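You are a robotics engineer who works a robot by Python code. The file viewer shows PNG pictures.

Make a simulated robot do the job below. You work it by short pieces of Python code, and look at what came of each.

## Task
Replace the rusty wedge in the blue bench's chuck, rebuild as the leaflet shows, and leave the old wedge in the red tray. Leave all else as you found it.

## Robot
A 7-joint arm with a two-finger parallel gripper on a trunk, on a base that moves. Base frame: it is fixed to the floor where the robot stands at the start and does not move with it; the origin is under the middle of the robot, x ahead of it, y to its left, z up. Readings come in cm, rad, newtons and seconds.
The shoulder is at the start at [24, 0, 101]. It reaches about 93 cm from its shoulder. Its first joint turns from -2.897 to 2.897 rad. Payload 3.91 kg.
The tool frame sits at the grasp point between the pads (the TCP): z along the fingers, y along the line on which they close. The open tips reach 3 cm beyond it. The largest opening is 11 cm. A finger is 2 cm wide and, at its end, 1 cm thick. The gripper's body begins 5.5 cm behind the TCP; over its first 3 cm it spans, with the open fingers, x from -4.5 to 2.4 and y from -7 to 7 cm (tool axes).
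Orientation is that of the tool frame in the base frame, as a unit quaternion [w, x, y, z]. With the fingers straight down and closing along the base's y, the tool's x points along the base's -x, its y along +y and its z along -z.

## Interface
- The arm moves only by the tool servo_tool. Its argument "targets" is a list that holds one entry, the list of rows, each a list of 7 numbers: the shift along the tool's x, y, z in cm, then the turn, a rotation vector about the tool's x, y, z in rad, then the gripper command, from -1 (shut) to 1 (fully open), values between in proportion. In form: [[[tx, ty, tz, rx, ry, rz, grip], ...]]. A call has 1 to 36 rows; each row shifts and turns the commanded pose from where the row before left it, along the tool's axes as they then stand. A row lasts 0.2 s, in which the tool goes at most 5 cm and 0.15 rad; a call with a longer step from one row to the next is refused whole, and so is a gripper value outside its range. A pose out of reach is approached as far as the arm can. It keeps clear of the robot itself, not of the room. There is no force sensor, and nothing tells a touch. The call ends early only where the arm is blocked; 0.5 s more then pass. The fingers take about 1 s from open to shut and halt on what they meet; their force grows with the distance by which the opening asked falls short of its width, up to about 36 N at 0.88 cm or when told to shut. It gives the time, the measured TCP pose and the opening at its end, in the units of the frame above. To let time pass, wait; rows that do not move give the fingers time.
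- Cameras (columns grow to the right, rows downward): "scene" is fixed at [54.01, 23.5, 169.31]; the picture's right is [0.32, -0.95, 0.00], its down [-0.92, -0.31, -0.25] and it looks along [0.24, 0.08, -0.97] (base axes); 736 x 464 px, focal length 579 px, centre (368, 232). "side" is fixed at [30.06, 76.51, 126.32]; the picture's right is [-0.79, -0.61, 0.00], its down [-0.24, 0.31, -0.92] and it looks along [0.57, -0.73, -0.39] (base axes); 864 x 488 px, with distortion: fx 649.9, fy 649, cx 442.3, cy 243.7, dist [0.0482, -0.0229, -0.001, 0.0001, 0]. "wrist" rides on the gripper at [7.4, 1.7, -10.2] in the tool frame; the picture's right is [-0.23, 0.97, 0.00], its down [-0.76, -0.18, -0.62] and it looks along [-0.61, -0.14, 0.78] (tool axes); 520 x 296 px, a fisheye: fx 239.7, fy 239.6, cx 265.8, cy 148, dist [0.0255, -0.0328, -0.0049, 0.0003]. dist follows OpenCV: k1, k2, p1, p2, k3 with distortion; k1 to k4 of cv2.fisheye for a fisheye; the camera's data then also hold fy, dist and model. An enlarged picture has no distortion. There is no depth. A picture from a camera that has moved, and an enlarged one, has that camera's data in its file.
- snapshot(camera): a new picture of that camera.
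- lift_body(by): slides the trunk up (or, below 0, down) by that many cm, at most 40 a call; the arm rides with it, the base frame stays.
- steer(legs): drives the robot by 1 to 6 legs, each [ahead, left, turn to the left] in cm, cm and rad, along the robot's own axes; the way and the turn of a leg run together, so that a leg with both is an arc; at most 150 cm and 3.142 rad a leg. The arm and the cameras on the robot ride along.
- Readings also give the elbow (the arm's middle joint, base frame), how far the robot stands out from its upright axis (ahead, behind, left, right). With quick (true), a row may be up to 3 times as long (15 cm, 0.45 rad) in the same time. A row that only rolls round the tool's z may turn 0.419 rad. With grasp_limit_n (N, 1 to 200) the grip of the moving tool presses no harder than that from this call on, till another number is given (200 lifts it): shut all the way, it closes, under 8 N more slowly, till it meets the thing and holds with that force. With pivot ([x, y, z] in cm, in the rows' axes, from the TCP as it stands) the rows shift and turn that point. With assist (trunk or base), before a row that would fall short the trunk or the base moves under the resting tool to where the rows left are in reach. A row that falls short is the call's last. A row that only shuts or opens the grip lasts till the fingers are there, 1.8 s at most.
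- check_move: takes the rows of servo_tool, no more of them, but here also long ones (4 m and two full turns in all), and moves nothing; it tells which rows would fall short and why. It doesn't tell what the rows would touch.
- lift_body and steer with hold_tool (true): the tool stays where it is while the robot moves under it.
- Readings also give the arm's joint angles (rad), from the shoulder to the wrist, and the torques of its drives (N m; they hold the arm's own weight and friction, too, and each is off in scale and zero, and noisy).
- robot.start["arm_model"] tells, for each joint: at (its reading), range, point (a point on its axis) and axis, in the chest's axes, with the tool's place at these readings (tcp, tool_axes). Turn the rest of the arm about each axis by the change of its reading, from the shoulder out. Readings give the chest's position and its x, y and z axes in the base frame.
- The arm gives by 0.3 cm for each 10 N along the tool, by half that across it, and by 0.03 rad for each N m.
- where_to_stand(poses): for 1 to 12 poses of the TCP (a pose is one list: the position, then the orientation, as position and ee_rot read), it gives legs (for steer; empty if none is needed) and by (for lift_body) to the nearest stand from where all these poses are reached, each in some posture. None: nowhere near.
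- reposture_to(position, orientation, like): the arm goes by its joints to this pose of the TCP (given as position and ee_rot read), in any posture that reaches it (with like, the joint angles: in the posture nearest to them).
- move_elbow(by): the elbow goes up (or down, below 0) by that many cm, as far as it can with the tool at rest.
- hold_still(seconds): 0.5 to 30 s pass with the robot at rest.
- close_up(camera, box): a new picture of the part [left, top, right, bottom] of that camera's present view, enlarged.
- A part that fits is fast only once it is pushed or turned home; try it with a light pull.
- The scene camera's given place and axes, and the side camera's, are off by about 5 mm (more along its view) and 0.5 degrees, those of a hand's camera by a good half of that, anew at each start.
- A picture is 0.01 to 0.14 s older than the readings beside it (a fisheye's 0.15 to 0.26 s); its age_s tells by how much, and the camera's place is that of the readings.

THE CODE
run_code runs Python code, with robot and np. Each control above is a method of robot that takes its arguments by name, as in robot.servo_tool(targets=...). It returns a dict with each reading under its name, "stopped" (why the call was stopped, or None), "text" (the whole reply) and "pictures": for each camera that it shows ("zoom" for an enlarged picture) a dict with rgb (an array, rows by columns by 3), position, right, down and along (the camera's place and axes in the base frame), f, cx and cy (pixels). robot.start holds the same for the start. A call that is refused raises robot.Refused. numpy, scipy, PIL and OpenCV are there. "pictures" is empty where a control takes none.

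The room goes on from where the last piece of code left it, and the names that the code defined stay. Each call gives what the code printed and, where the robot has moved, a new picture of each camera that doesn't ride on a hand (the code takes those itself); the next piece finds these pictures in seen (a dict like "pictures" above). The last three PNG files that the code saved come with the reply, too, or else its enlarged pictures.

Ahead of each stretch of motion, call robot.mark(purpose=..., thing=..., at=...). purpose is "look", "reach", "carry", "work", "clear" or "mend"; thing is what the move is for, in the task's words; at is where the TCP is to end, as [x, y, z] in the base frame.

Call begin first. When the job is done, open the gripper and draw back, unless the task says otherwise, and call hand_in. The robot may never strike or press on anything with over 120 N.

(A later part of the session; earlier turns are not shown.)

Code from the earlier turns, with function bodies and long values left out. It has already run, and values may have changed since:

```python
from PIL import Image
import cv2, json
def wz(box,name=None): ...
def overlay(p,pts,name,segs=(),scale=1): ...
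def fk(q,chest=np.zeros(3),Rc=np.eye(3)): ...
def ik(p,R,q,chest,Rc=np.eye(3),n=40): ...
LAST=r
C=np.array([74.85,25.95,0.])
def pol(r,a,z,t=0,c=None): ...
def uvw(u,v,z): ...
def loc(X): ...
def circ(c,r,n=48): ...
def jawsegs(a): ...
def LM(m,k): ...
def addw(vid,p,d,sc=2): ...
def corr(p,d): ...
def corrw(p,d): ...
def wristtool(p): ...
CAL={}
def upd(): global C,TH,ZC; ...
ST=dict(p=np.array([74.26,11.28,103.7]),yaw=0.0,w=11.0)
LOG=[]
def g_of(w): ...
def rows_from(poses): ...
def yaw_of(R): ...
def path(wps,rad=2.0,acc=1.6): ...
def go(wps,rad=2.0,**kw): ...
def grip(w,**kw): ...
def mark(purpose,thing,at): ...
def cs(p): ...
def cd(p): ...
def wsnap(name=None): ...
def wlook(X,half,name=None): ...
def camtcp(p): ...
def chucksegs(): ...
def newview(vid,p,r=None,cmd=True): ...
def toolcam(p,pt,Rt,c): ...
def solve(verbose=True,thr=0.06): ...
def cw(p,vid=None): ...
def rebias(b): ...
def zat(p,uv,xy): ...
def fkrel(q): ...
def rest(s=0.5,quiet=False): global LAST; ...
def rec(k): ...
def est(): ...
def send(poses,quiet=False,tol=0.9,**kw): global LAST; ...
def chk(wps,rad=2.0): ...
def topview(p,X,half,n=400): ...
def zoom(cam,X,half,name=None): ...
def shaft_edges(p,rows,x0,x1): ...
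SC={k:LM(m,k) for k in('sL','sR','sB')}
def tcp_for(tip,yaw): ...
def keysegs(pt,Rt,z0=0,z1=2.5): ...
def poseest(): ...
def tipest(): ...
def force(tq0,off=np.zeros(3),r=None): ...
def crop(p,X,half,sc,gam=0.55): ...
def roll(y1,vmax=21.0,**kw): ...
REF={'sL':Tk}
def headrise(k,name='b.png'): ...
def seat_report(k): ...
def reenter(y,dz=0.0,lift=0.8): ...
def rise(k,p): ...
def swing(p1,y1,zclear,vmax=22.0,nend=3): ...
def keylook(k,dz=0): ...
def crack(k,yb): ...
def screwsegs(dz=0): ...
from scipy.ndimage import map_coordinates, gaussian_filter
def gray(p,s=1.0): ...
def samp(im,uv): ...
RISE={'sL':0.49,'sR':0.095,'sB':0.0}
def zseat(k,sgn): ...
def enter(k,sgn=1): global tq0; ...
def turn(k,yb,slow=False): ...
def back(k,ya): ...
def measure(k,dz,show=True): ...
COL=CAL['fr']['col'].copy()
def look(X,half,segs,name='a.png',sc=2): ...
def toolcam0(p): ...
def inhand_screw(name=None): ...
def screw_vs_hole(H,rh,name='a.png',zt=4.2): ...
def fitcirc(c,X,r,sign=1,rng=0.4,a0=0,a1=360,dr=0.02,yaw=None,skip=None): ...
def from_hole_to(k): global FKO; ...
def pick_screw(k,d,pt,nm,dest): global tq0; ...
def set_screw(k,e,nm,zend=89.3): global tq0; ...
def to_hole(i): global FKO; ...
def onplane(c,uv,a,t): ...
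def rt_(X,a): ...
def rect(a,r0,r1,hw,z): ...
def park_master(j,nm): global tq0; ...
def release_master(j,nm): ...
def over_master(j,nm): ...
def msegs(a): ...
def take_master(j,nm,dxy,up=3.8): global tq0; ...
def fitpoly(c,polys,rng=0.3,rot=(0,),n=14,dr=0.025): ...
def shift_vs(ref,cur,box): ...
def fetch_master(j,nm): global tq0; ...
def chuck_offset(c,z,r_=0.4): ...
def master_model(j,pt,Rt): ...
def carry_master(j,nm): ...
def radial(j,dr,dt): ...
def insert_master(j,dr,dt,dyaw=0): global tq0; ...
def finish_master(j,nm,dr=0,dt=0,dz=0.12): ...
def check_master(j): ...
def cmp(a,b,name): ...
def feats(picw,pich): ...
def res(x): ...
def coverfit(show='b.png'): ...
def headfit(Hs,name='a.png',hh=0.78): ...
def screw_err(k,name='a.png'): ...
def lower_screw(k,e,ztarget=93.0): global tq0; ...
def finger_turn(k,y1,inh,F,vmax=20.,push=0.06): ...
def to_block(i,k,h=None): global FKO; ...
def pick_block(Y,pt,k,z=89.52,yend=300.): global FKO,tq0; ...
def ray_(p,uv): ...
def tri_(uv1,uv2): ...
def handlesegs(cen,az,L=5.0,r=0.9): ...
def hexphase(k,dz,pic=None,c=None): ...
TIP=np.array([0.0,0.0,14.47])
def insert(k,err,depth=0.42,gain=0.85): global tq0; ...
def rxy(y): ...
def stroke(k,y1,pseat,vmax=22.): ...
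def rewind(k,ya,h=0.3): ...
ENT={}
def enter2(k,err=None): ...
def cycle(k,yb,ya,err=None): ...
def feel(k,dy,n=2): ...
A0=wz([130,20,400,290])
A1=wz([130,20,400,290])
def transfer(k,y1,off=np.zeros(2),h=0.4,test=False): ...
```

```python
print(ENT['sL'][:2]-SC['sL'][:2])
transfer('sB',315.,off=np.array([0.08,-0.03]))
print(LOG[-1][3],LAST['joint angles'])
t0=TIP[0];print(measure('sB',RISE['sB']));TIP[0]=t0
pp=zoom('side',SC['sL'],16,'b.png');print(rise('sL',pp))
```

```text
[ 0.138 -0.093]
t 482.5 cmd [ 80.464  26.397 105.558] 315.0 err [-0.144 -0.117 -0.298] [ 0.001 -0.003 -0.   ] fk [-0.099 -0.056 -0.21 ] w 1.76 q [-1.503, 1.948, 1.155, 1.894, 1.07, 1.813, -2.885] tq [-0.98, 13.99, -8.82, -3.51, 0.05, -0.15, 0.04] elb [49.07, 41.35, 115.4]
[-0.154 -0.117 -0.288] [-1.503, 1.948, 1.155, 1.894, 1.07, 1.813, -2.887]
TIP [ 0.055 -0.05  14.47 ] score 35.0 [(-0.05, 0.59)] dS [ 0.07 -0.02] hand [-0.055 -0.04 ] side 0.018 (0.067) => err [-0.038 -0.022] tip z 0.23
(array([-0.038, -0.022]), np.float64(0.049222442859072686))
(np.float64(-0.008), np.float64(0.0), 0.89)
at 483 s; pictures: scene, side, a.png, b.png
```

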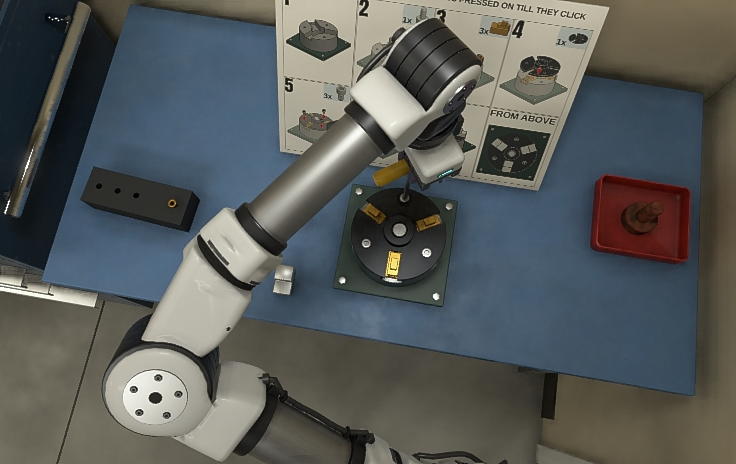

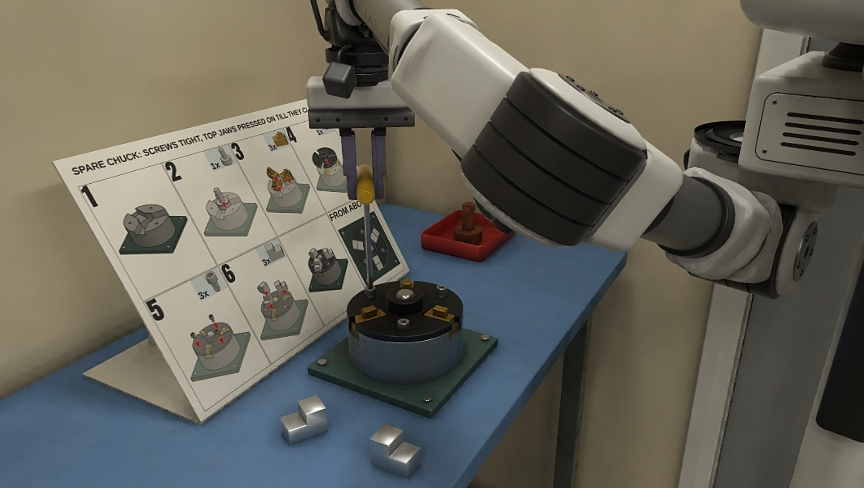

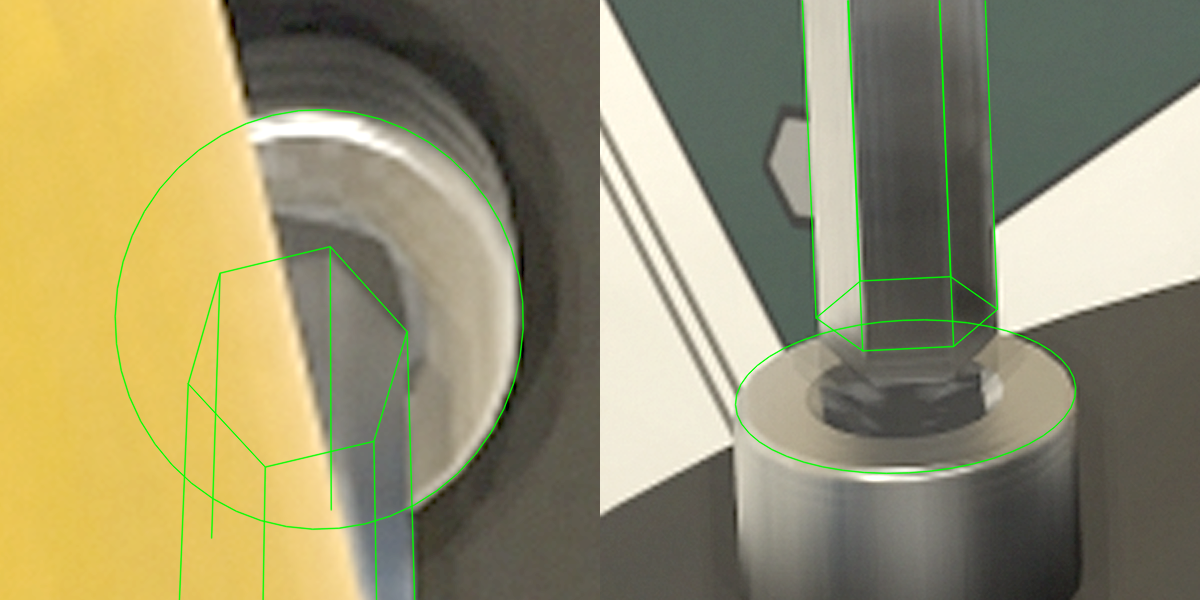

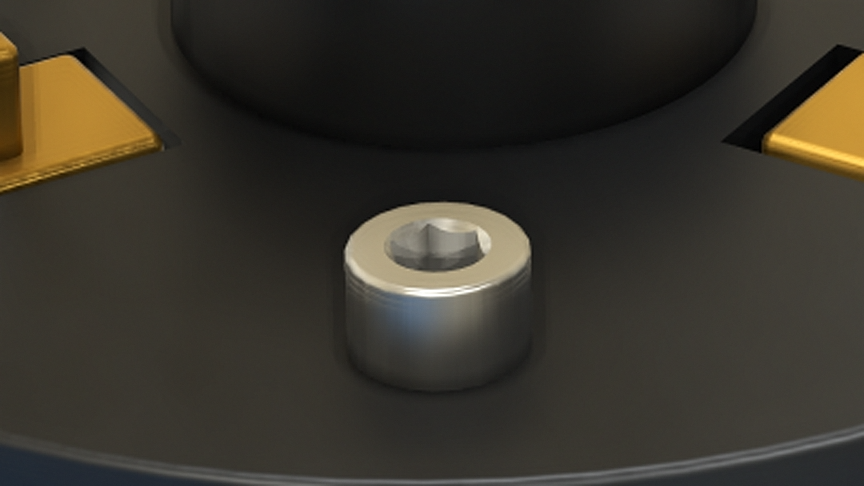

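```python
o=hexphase('sL',0.);print('sL phase',o[0]);Image.fromarray(o[1]).save('c.png')
cycle('sB',-15.,292.,err=np.array([-0.03,-0.02]))
t0=TIP[0];print(measure('sB',RISE['sB']));TIP[0]=t0
```

```text
sL phase 21.0
F [-0.29  -0.671  0.184  0.004] tip [ 0.019 -0.017 -0.335]
stroke to -15.0 F [-0.972 -0.865  0.894  0.041] lag -0.1 j7 2.827 tq7 0.07 rise [0.283, -0.009, 0.9] depth 0.43 t 487.9
TIP [ 0.061 -0.01  14.47 ] score 33.9 [(-0.01, 0.89)] dS [ 0.08 -0.05] hand [-0.022  0.062] side -0.045 (-0.028) => err [-0.023  0.078] tip z 0.36
(array([-0.023,  0.078]), np.float64(0.01702130727989072))
at 492 s; pictures: scene, side, c.png, b.png, a.png
```

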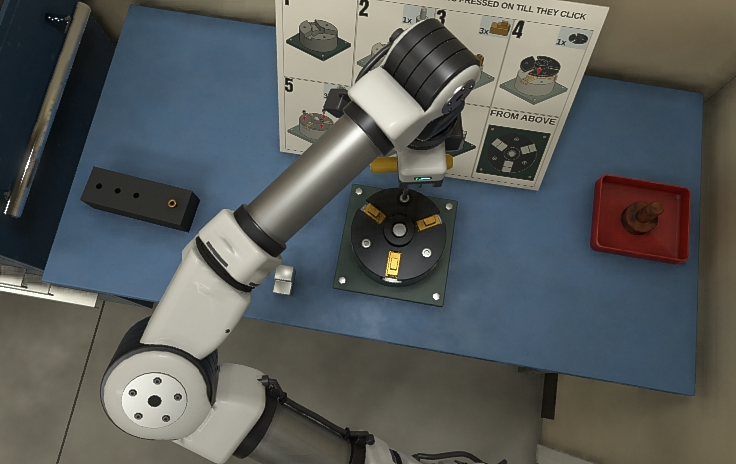

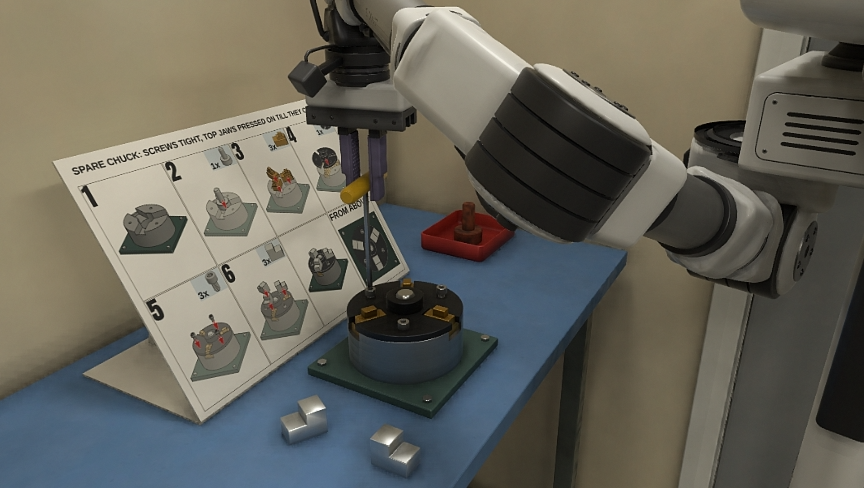

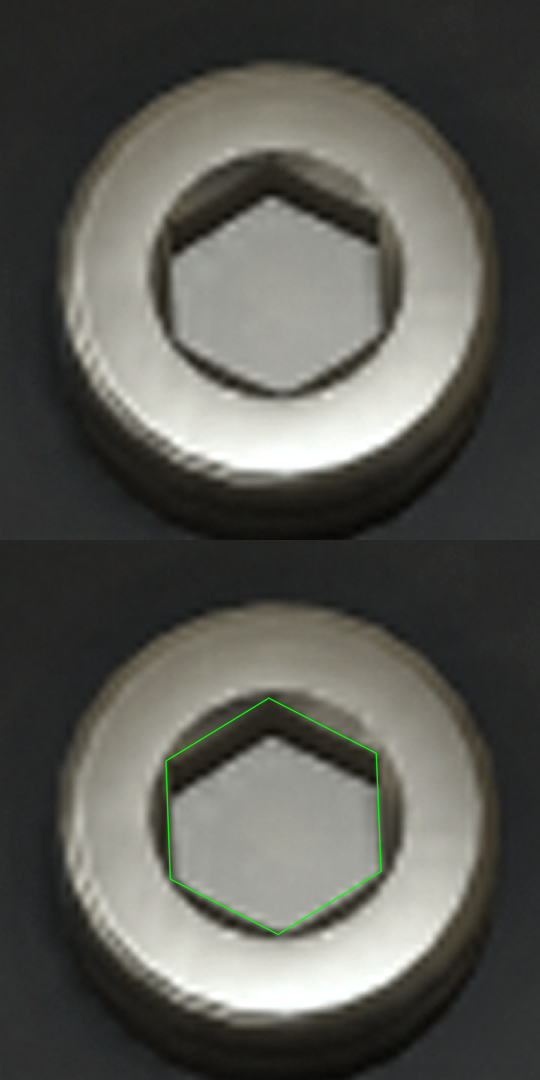

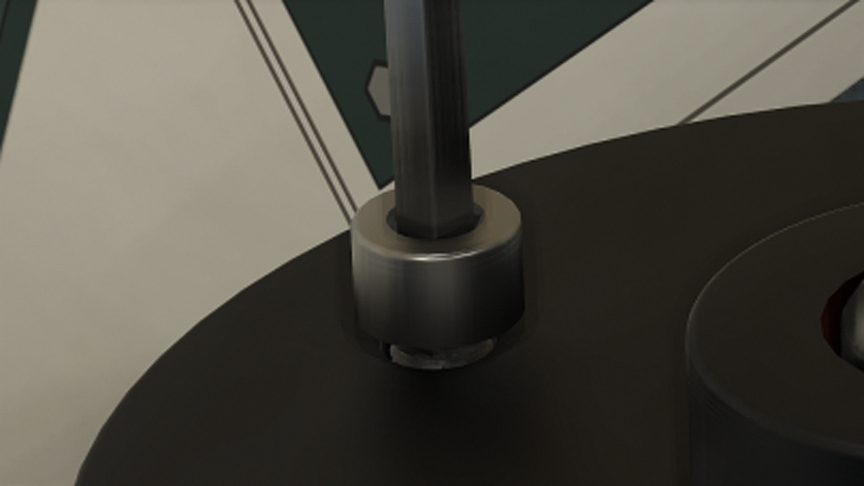

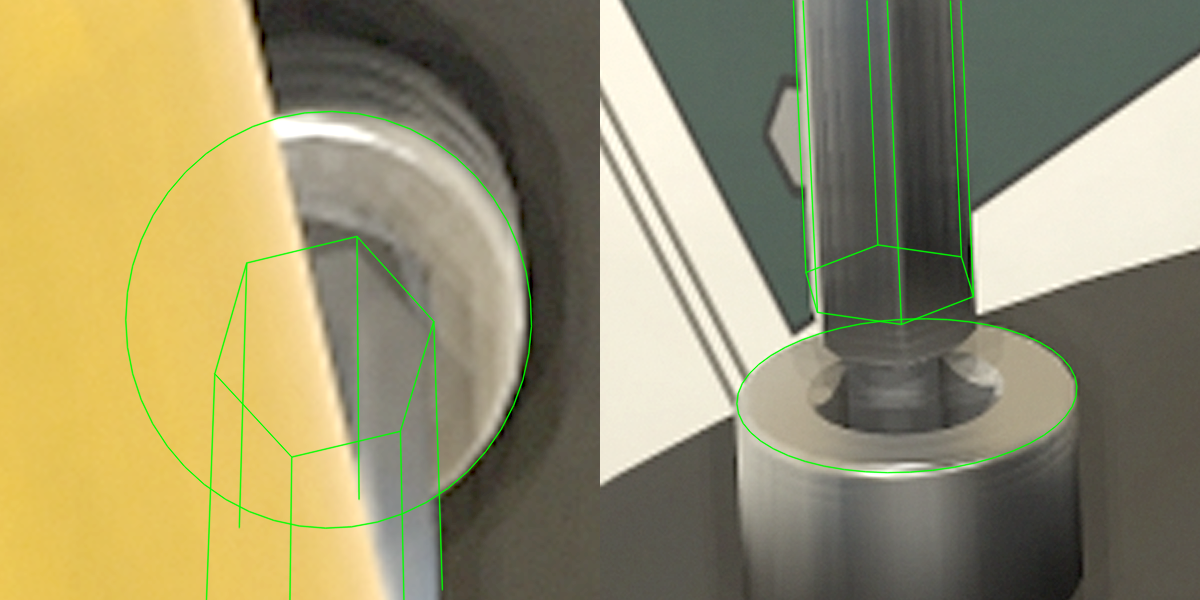

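```python
cycle('sB',-15.,292.,err=np.array([-0.02,0.06]))
cycle('sB',-15.,292.)
t0=TIP[0];e,dis=measure('sB',RISE['sB']);TIP[0]=t0
```

```text
F [ 0.045 -0.11   0.678 -0.   ] tip [ 0.034 -0.021 -0.32 ]
stroke to -15.0 F [-0.071  0.011  3.901 -0.025] lag -0.4 j7 2.838 tq7 -0.02 rise [0.18, 0.0, 0.91] depth 0.41 t 497.0
TIP [ 0.065 -0.026 14.47 ] score 31.5 [(-0.026, 0.92)] dS [ 0.07 -0.05] hand [ 0.105 -0.039] side -0.074 (-0.046) => err [ 0.104 -0.012] tip z 0.18
F [-0.052 -0.192  1.484  0.013] tip [-0.022  0.017 -0.17 ]
stroke to -15.0 F [ 0.393 -0.133  0.846 -0.048] lag -0.4 j7 2.833 tq7 -0.03 rise [0.077, 0.0, 0.94] depth 0.43 t 506.0
TIP [ 0.065 -0.034 14.47 ] score 34.7 [(-0.218, 0.2), (-0.034, 0.34)] dS [ 0.06 -0.06] hand [-0.091  0.012] side 0.036 (0.055) => err [-0.091  0.031] tip z 0.31
at 510 s; pictures: scene, side, b.png, a.png
```

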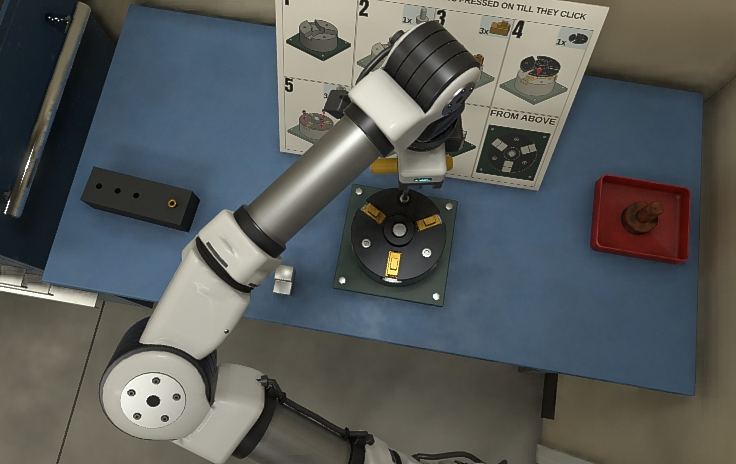

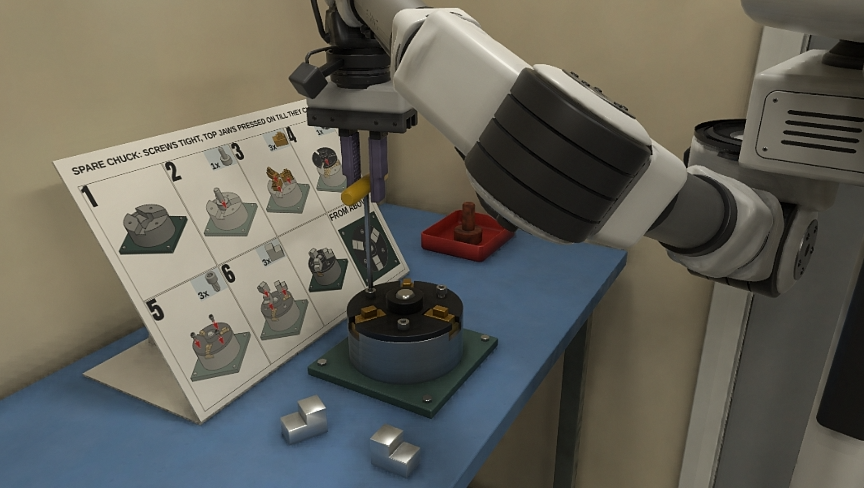

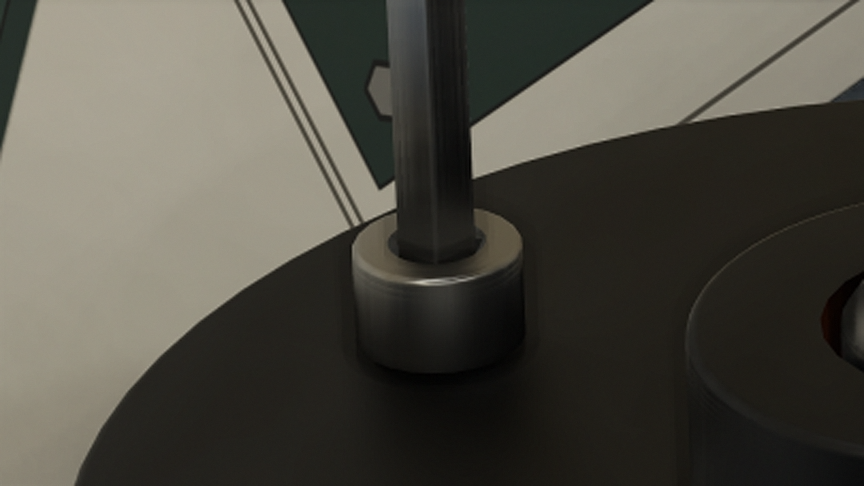

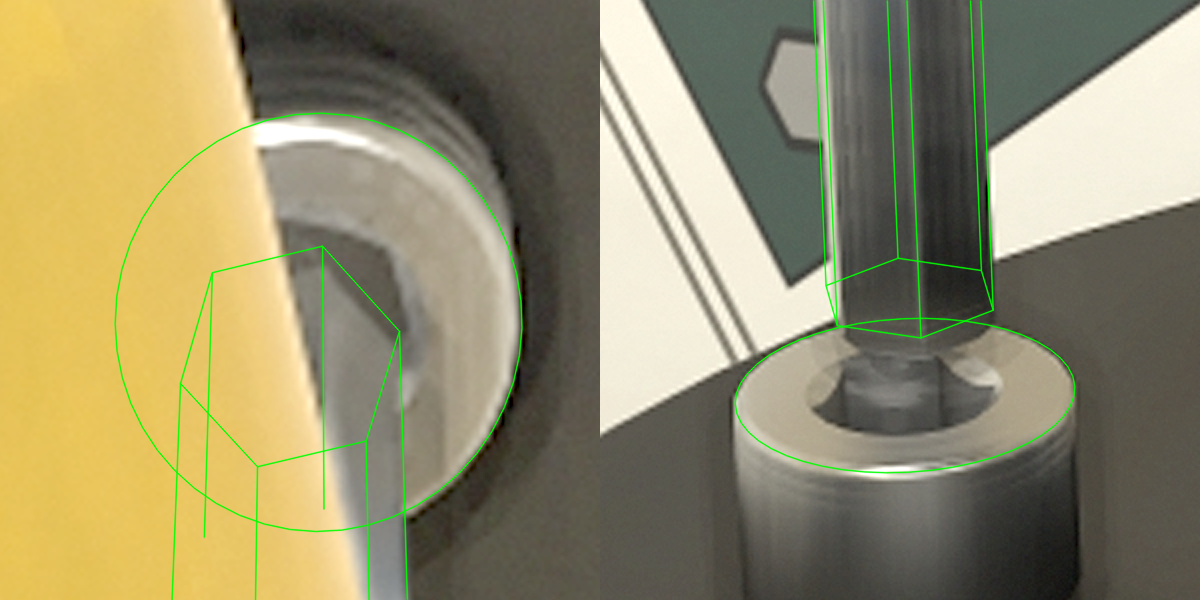

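```python
def final(k,e,yseat,T=0.66):
    F,pseat=insert(k,e,depth=0.45,gain=0.6)
    if F[2]>4.5: raise RuntimeError('key not entering')
    r_,F=stroke(k,yseat-12,pseat)
    t=LAST['joint torques'][6]-0.03
    for i in range(4):
        if t>T-0.08: break
        dy=min(20,(T-max(t,0))/0.02) if t>0.1 else 18
        feel(k,dy,max(2,int(np.ceil(dy/6))));t=LAST['joint torques'][6]-0.03
final('sB',np.array([-0.075,0.02]),66.)
```

```text
F [-0.011 -0.001  1.031 -0.055] tip [ 0.038 -0.022 -0.236]
stroke to 54.0 F [ 0.342 -1.084  4.899  0.398] lag 0.4 j7 1.639 tq7 0.43 rise [0.0, 0.0, 0.96] depth 0.45 t 514.5
yaw 41.0 tq7 0.78 lag 0.73 w 1.76 F [ 0.397 -0.812  4.936  0.75 ] rise [0.0, 0.0, 0.97] j7 1.869
at 515 s; pictures: scene, side, b.png
```

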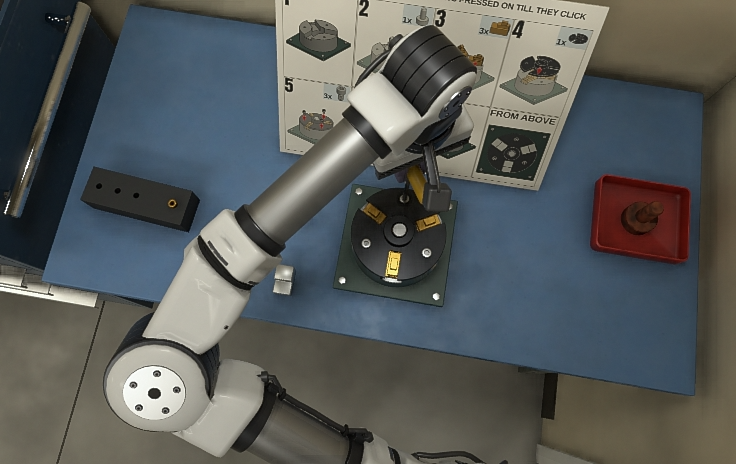

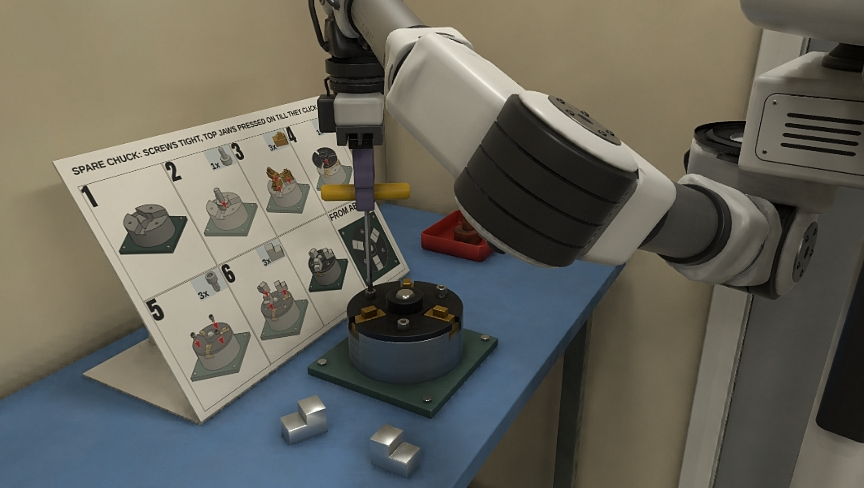

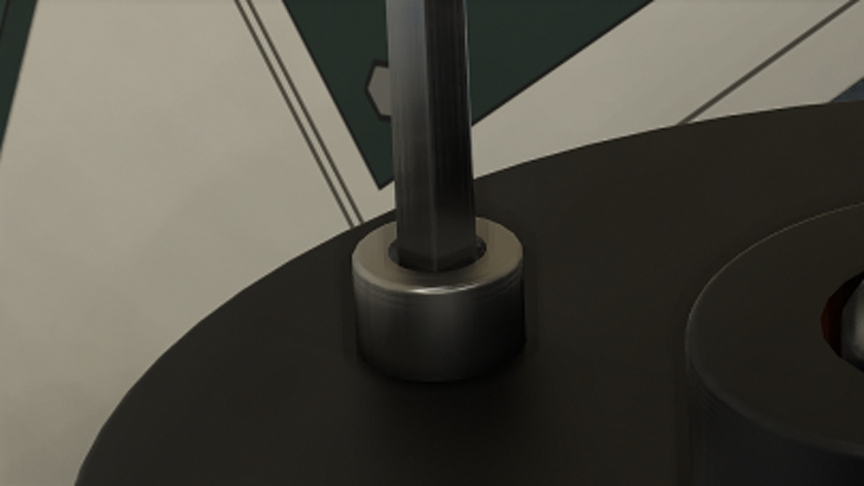

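```python
transfer('sR',288.,off=np.array([0.08,-0.05]),h=0.45)
t0=TIP[0];e,dis=measure('sR',RISE['sR']);TIP[0]=t0
print(rise('sB',zoom('side',SC['sB'],16,'b.png')))
```

```text
t 519.5 cmd [ 73.707  20.883 105.682] 288.0 err [-0.117  0.127 -0.362] [ 0.003  0.    -0.01 ] fk [-0.192  0.088 -0.267] w 1.78 q [-1.597, 1.934, 1.007, 2.135, 0.946, 1.806, -2.594] tq [-0.53, 11.95, -7.62, -4.35, 0.11, -0.14, -0.01] elb [45.65, 41.29, 115.58]
TIP [ 0.057 -0.034 14.47 ] score 36.6 [(-0.034, 0.35)] dS [ 0.04 -0.04] hand [-0.152  0.055] side 0.089 (0.086) => err [-0.153  0.052] tip z 0.24
(np.float64(0.009), np.float64(0.0), 0.81)
at 520 s; pictures: scene, side, a.png, b.png
```

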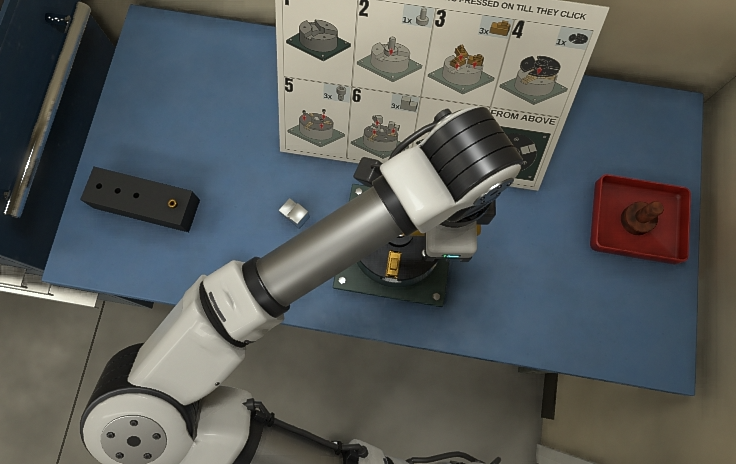

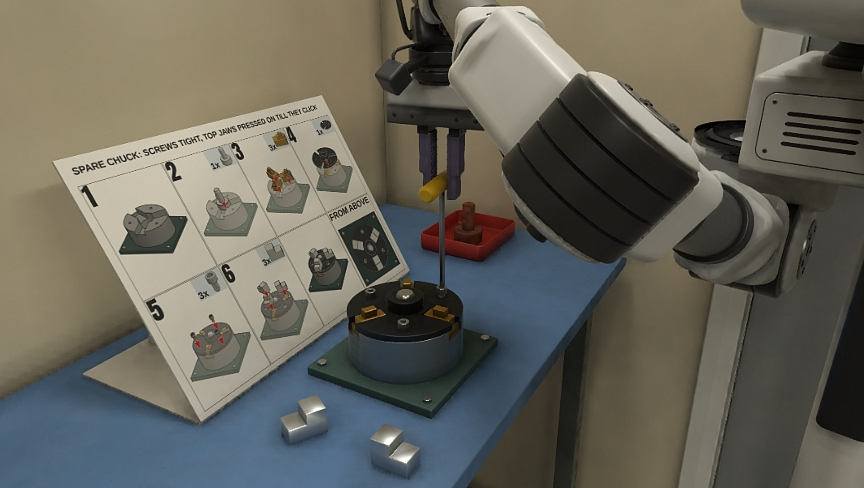

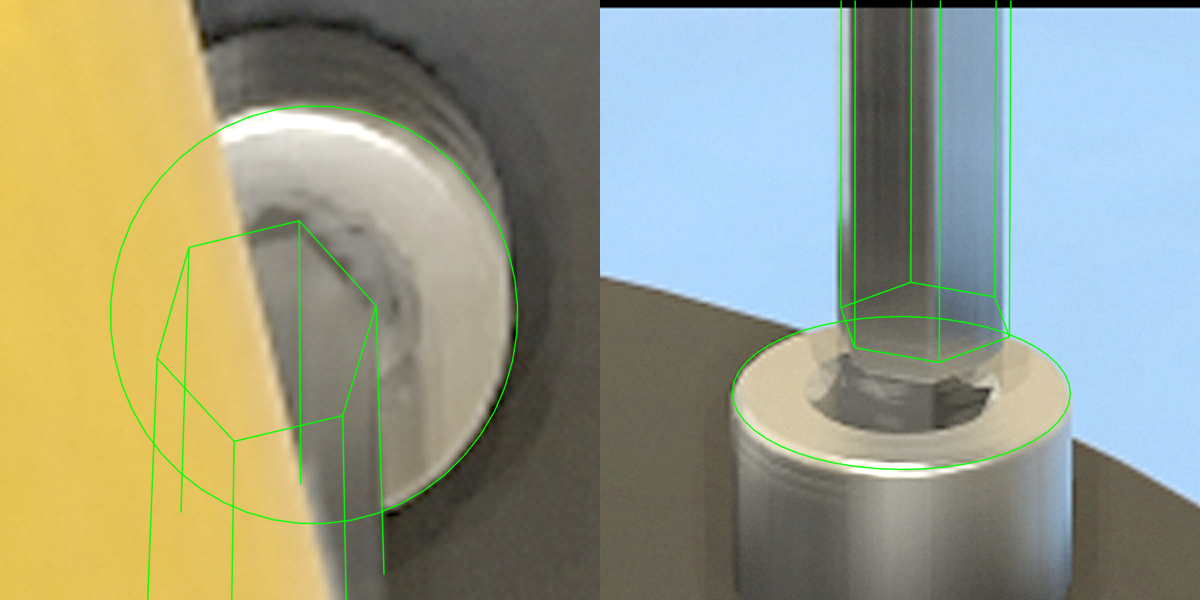

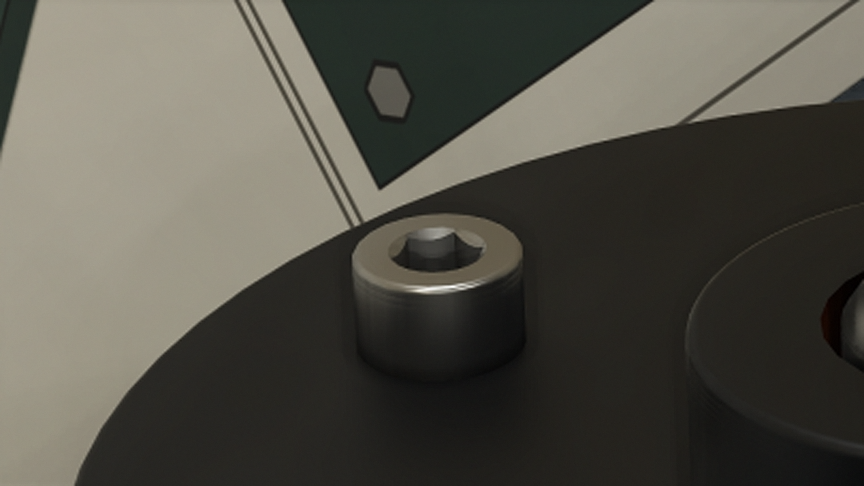

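```python
def avgpic(k,n=4):
    return np.mean([np.asarray(zoom('side',SC[k],16)['rgb']).astype(float) for i in range(n)],0)
def prof(im,x0,x1,y0,y1):
    g=im.mean(2)[y0:y1,x0:x1].mean(1);d=np.abs(np.gradient(gaussian_filter(g,0.8)));i=d.argmax();w=d[max(0,i-2):i+3]**2;return y0+(np.arange(max(0,i-2),max(0,i-2)+len(w))*w).sum()/w.sum()
A=np.asarray(REF['sB']['rgb']).astype(float);B=avgpic('sB')
for nm,b in dict(backedge=(478,490,212,235),backL=(370,378,222,245),front=(430,446,278,290),front2=(430,446,291,302),socketfront=(430,446,262,278),bottom=(430,446,370,392),coverrim=(600,620,115,145),hub=(800,820,200,230)).items():
    print(nm,round(prof(A,*b),2),round(prof(B,*b),2))
cr=lambda im:cv2.resize(((im[190:400,330:550]/255)**0.55*255).astype(np.uint8),None,fx=4,fy=4,interpolation=cv2.INTER_CUBIC)
Image.fromarray(np.hstack([cr(A),cr(B)])).save('b.png')
```

```text
backedge 218.15 218.03
backL 230.02 229.97
front 287.39 285.42
front2 293.8 293.3
socketfront 271.85 271.81
bottom 380.77 380.2
coverrim 139.61 139.23
hub 216.34 215.33
at 520 s; pictures: b.png
```

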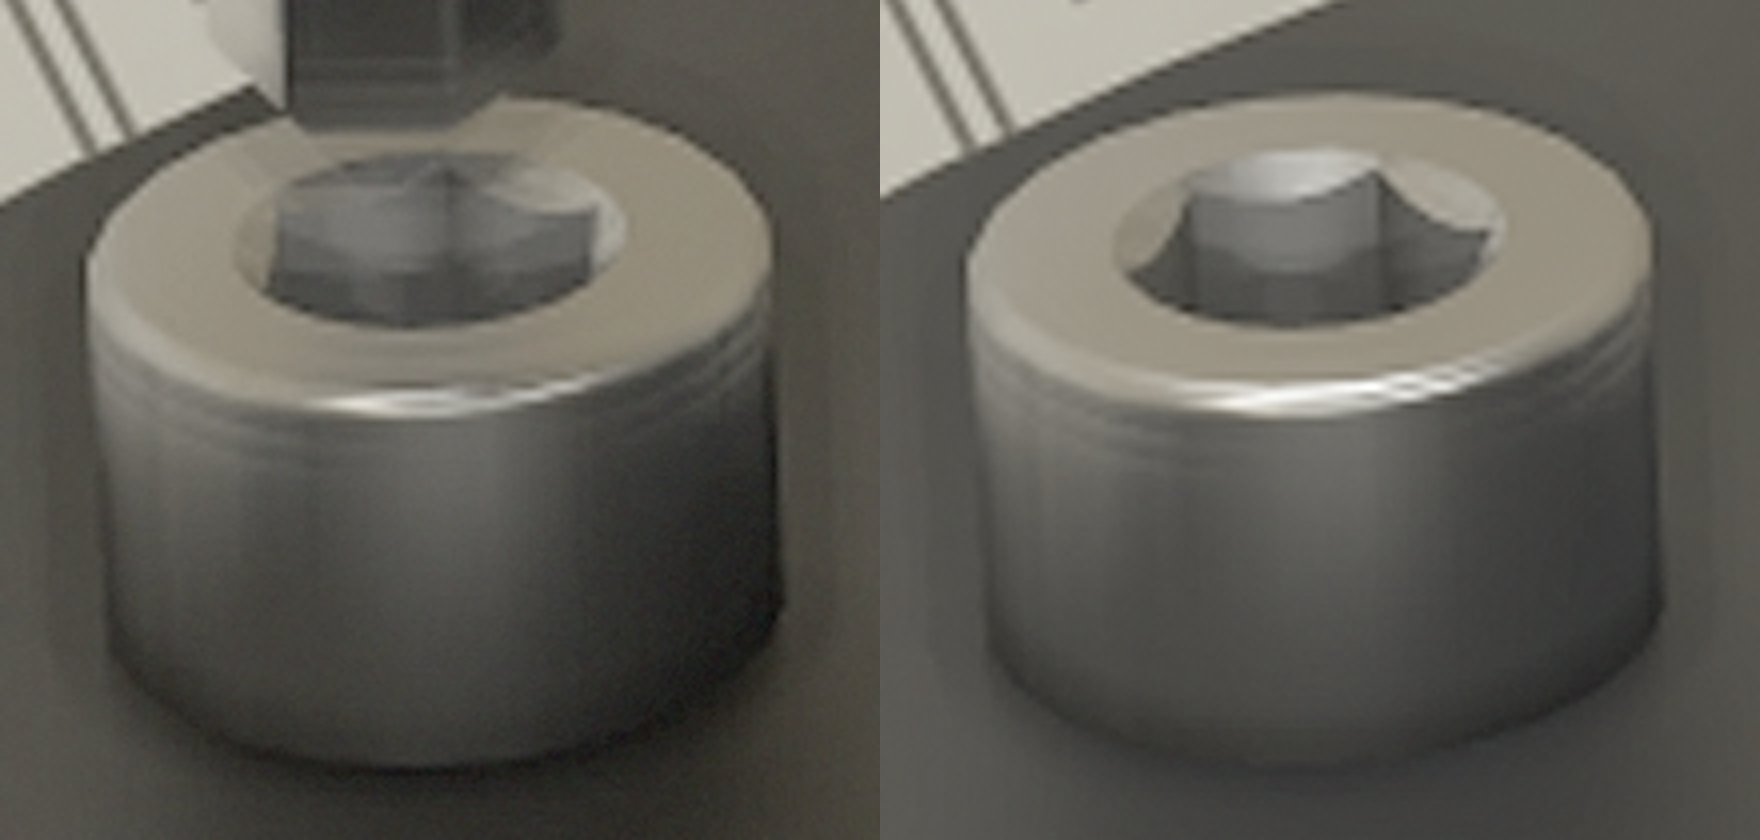

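```python
mark('work','right cover screw',ST['p']-[0,0,0.7])
cycle('sR',-14.,293.,err=np.array([-0.15,0.04]))
cycle('sR',-14.,293.)
t0=TIP[0];e,dis=measure('sR',RISE['sR']);TIP[0]=t0
```

```text
F [ 0.639 -0.112 -0.908 -0.032] tip [ 0.006  0.05  -0.277]
stroke to -14.0 F [-0.119  0.064  4.714  0.048] lag -0.4 j7 2.628 tq7 0.06 rise [0.361, 0.0, 0.92] depth 0.44 t 524.8
TIP [ 0.061 -0.026 14.47 ] score 34.8 [(-0.026, 0.34)] dS [ 0.06 -0.08] hand [-0.019 -0.049] side 0.034 (0.045) => err [-0.018 -0.039] tip z 0.32
F [-0.134  0.036  0.274  0.048] tip [ 0.025 -0.024 -0.277]
stroke to -14.0 F [ 0.088 -0.033  4.499  0.052] lag -0.7 j7 2.639 tq7 0.08 rise [0.258, 0.0, 0.95] depth 0.45 t 533.9
TIP [ 0.062 -0.01  14.47 ] score 32.1 [(-0.01, 0.35)] dS [ 0.05 -0.03] hand [0.031 0.142] side -0.123 (-0.112) => err [0.032 0.151] tip z 0.25
at 538 s; pictures: scene, side, b.png, a.png
```

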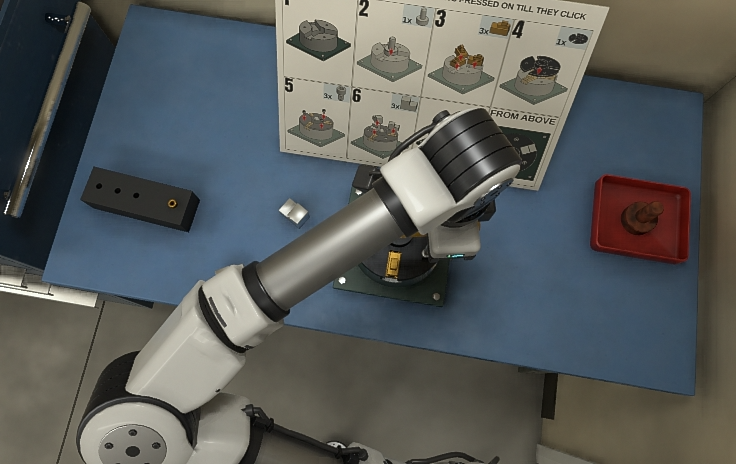

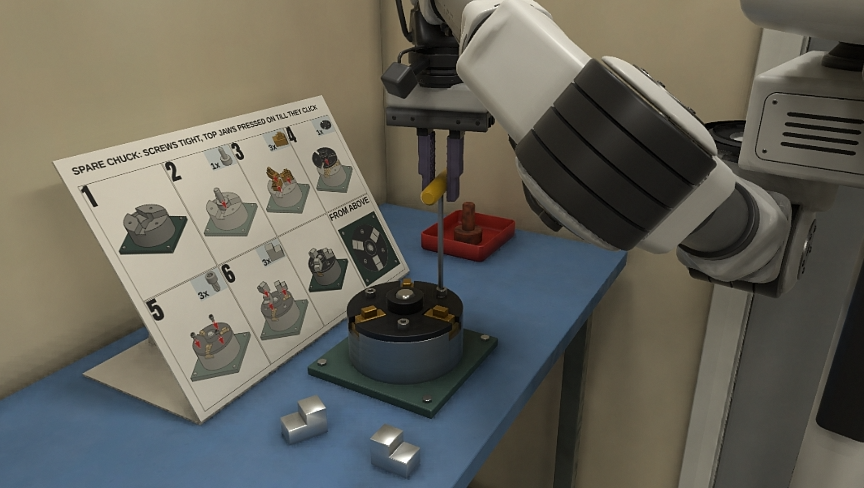

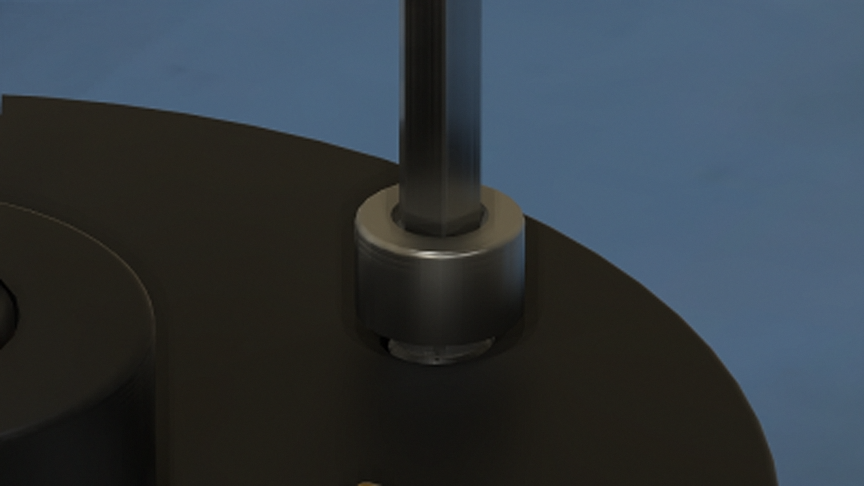

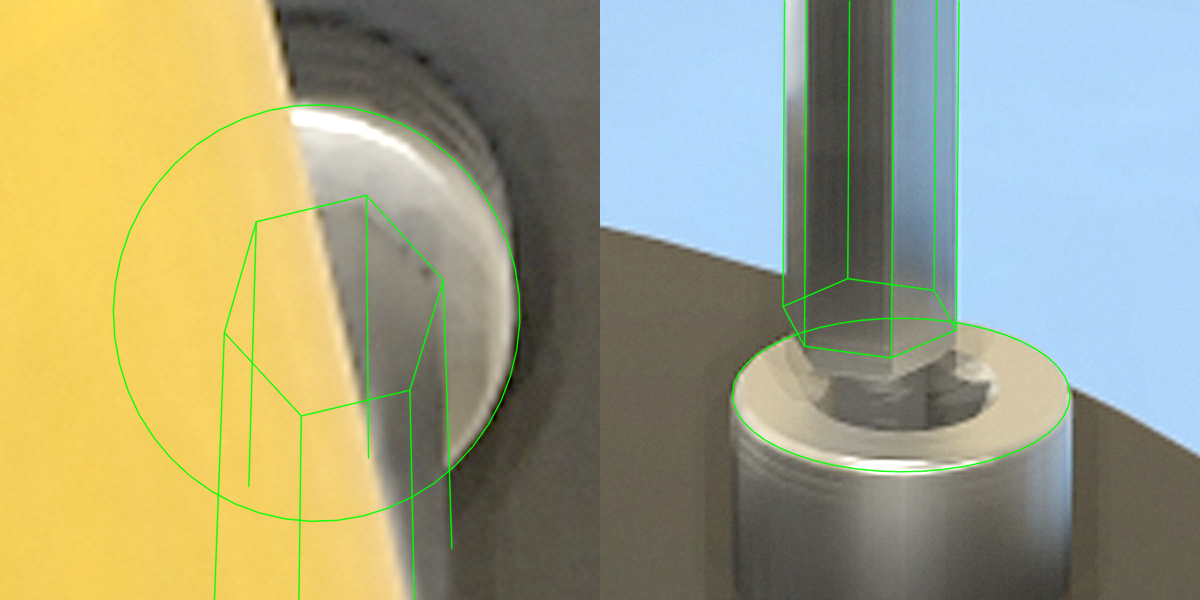

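```python
cycle('sR',-14.,293.,err=np.array([0.05,0.14]))
cycle('sR',-14.,233.)
t0=TIP[0];e,dis=measure('sR',RISE['sR']);TIP[0]=t0
```

```text
F [-0.008  0.123  0.185  0.001] tip [ 0.005  0.013 -0.348]
stroke to -14.0 F [ 0.739  1.086  1.584 -0.035] lag -0.5 j7 2.62 tq7 -0.01 rise [0.155, 0.009, 0.88] depth 0.45 t 543.0
TIP [ 0.063 -0.002 14.47 ] score 33.8 [(-0.002, 0.35)] dS [ 0.06 -0.04] hand [-0.005  0.002] side -0.010 (0.002) => err [-0.003  0.012] tip z 0.29
F [-0.195  0.545  2.248 -0.021] tip [-0.004 -0.039 -0.284]
stroke to -14.0 F [-0.53   0.851  2.682 -0.035] lag -0.5 j7 2.627 tq7 0.0 rise [0.052, 0.0, 0.97] depth 0.47 t 552.1
TIP [ 0.056 -0.01  14.47 ] score 30.4 [(-0.178, 0.44), (-0.01, 0.29)] dS [-0.03 -0.05] hand [-0.013 -0.189] side 0.137 (0.127) => err [-0.019 -0.196] tip z 0.32
at 556 s; pictures: scene, side, b.png, a.png
```

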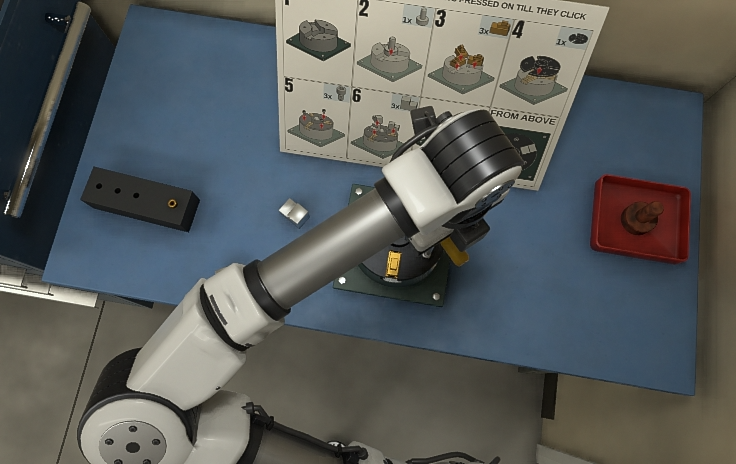

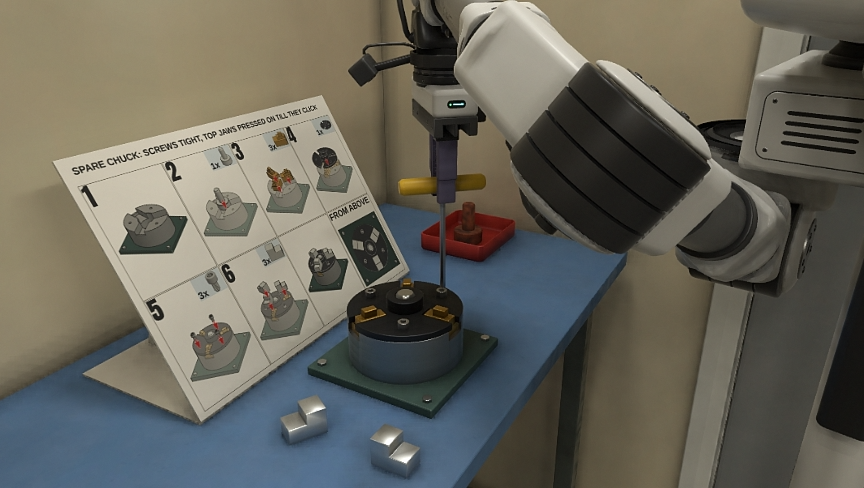

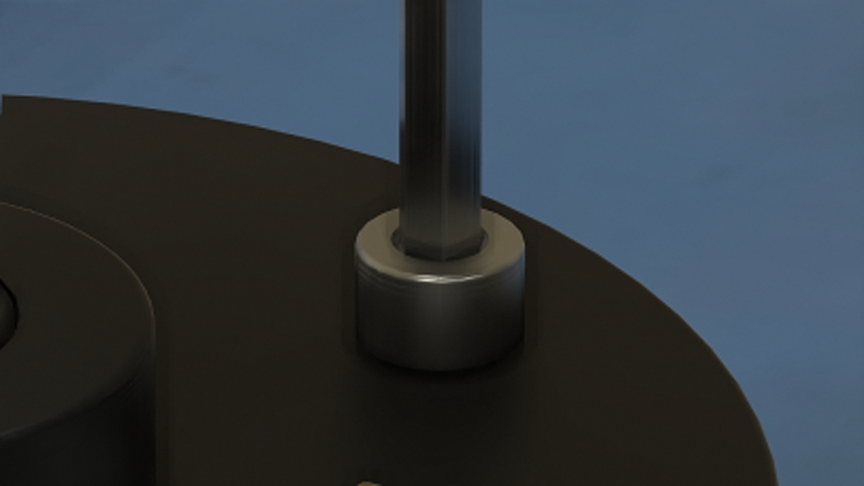

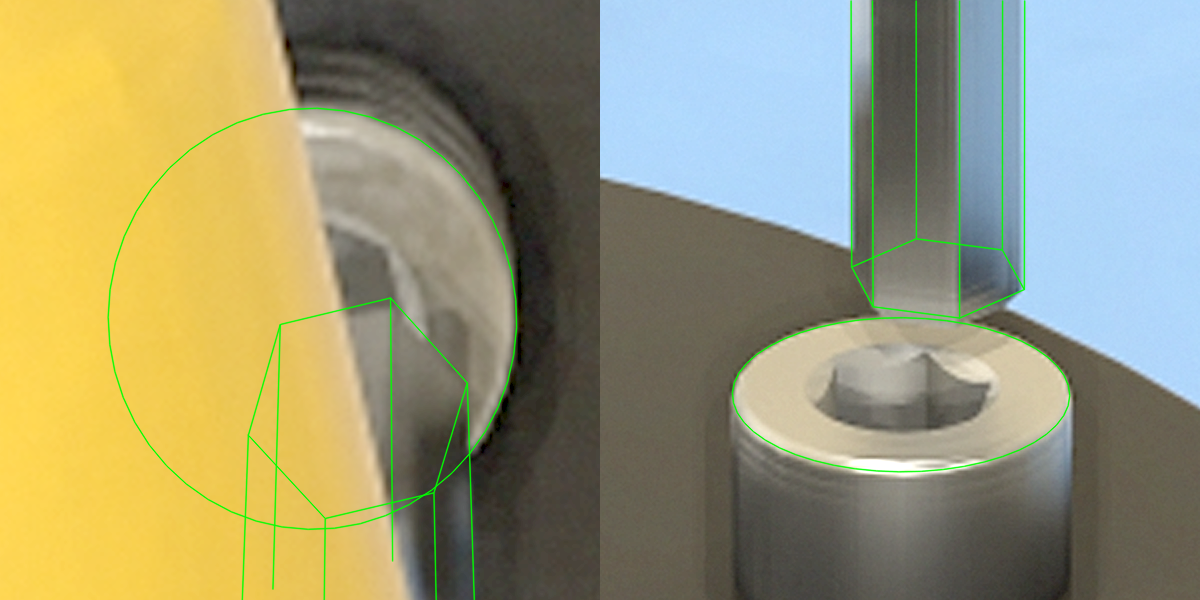

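```python
final('sR',np.array([-0.025,-0.28]),82.)
```

```text
F [-0.309 -0.043  1.033  0.016] tip [ 0.025 -0.036 -0.368]
stroke to 70.0 F [ 1.184 -1.304  3.57   0.217] lag -0.5 j7 1.19 tq7 0.25 rise [0.0, 0.0, 0.96] depth 0.40 t 559.4
yaw 50.0 tq7 0.61 lag 0.31 w 1.78 F [ 0.454 -0.884  0.626  0.576] rise [0.0, 0.0, 0.96] j7 1.515
yaw 46.0 tq7 0.68 lag 0.26 w 1.78 F [ 0.29  -0.741  3.944  0.649] rise [0.0, 0.0, 0.96] j7 1.576
at 561 s; pictures: scene, side, b.png
```

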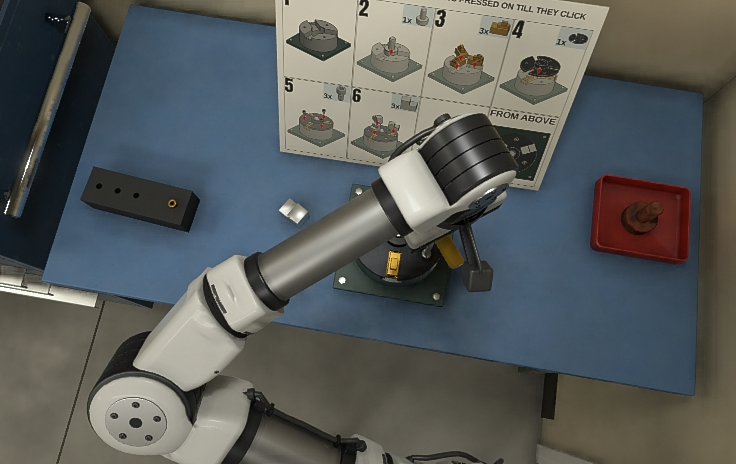

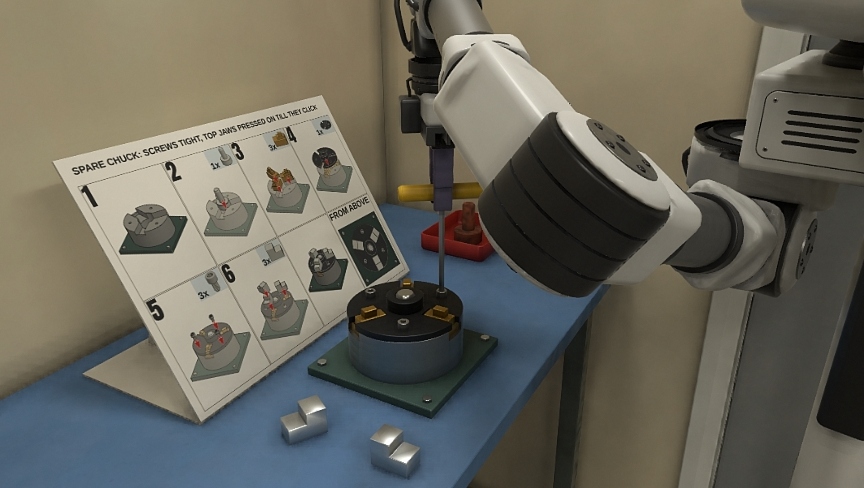

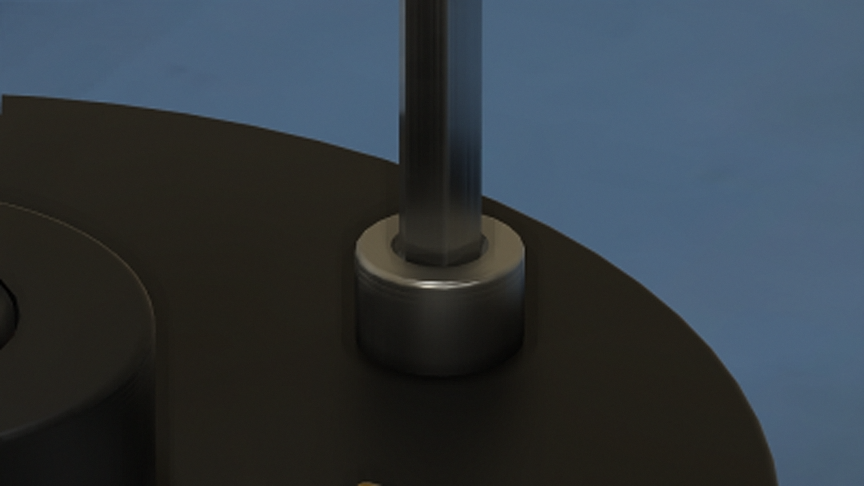

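```python
p=ST['p'].copy();y0=ST['yaw'];ax=p+rxy(y0)
h=tcp_for(COL+[0.08,-0.05,0.6],94.9)
mark('carry','hex key',np.r_[h[:2],97.0])
ps=[(ax-rxy(y0+3),y0+3,0),(ax-rxy(y0+6)+[0,0,0.1],y0+6,0),(ax-rxy(y0+6)+[0,0,0.6],y0+6,0)]
sv=dict(ST);ST['p']=ps[-1][0].copy();ST['yaw']=y0+6
ps+=path([(np.r_[p[:2],107.8],None,None,2.0),(np.r_[h[:2]+[0.3,-4],107],92,None,4.5),(h+[0,0,1.2],94.9,None,2.5),(h,None,None,1.0)],2.0);ST.update(sv)
send(ps);rest();FKO=np.array([-0.05,0.03,0.05])
def keyvs(name='a.png'):
    pt,Rt=poseest();W=wlook(COL,24);c=toolcam(W,pt,Rt,CAL['c']['wrist'])
    a=crop(c,COL,100,3);overlay(a,[],name,[circ(COL,0.38),circ(COL,0.65)]+keysegs(pt,Rt,0.1))
    T=zoom('scene',COL,14);overlay(cs(T),[],'b.png',[circ(COL,0.38),circ(COL,0.65)]+keysegs(pt,Rt,0.1))
    print('tip-COL',pt+Rt@TIP-COL);return c,pt,Rt
c,pt,Rt=keyvs()
print([(k,rise(k,zoom('side',SC[k],16))) for k in SC])
```

```text
t 565.2 cmd [ 69.421  59.227 102.294] 94.9 err [ 0.339 -0.077 -0.654] [ 0.     0.    -0.011] fk [ 0.353 -0.022 -0.683] w 1.78 q [-1.798, 1.857, 1.358, 1.34, 1.33, 1.836, 1.89] tq [-1.13, 19.01, -9.55, -1.53, -0.01, -0.14, -0.01] elb [39.21, 42.67, 112.13]
rest t 565.7 err [ 0.329 -0.087 -0.634] [ 0.    -0.003 -0.011] w 1.78 q [-1.798, 1.857, 1.358, 1.34, 1.33, 1.836, 1.89] tq [-0.65, 19.24, -9.45, -1.76, 0.0, -0.08, 0.02]
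tip-COL [ 0.433 -0.099 -0.021]
[('sL', (np.float64(-0.008), np.float64(0.008), 0.84)), ('sR', (np.float64(0.009), np.float64(0.017), 0.84)), ('sB', (np.float64(0.009), np.float64(0.017), 0.81))]
at 566 s; pictures: scene, side, a.png, b.png
```

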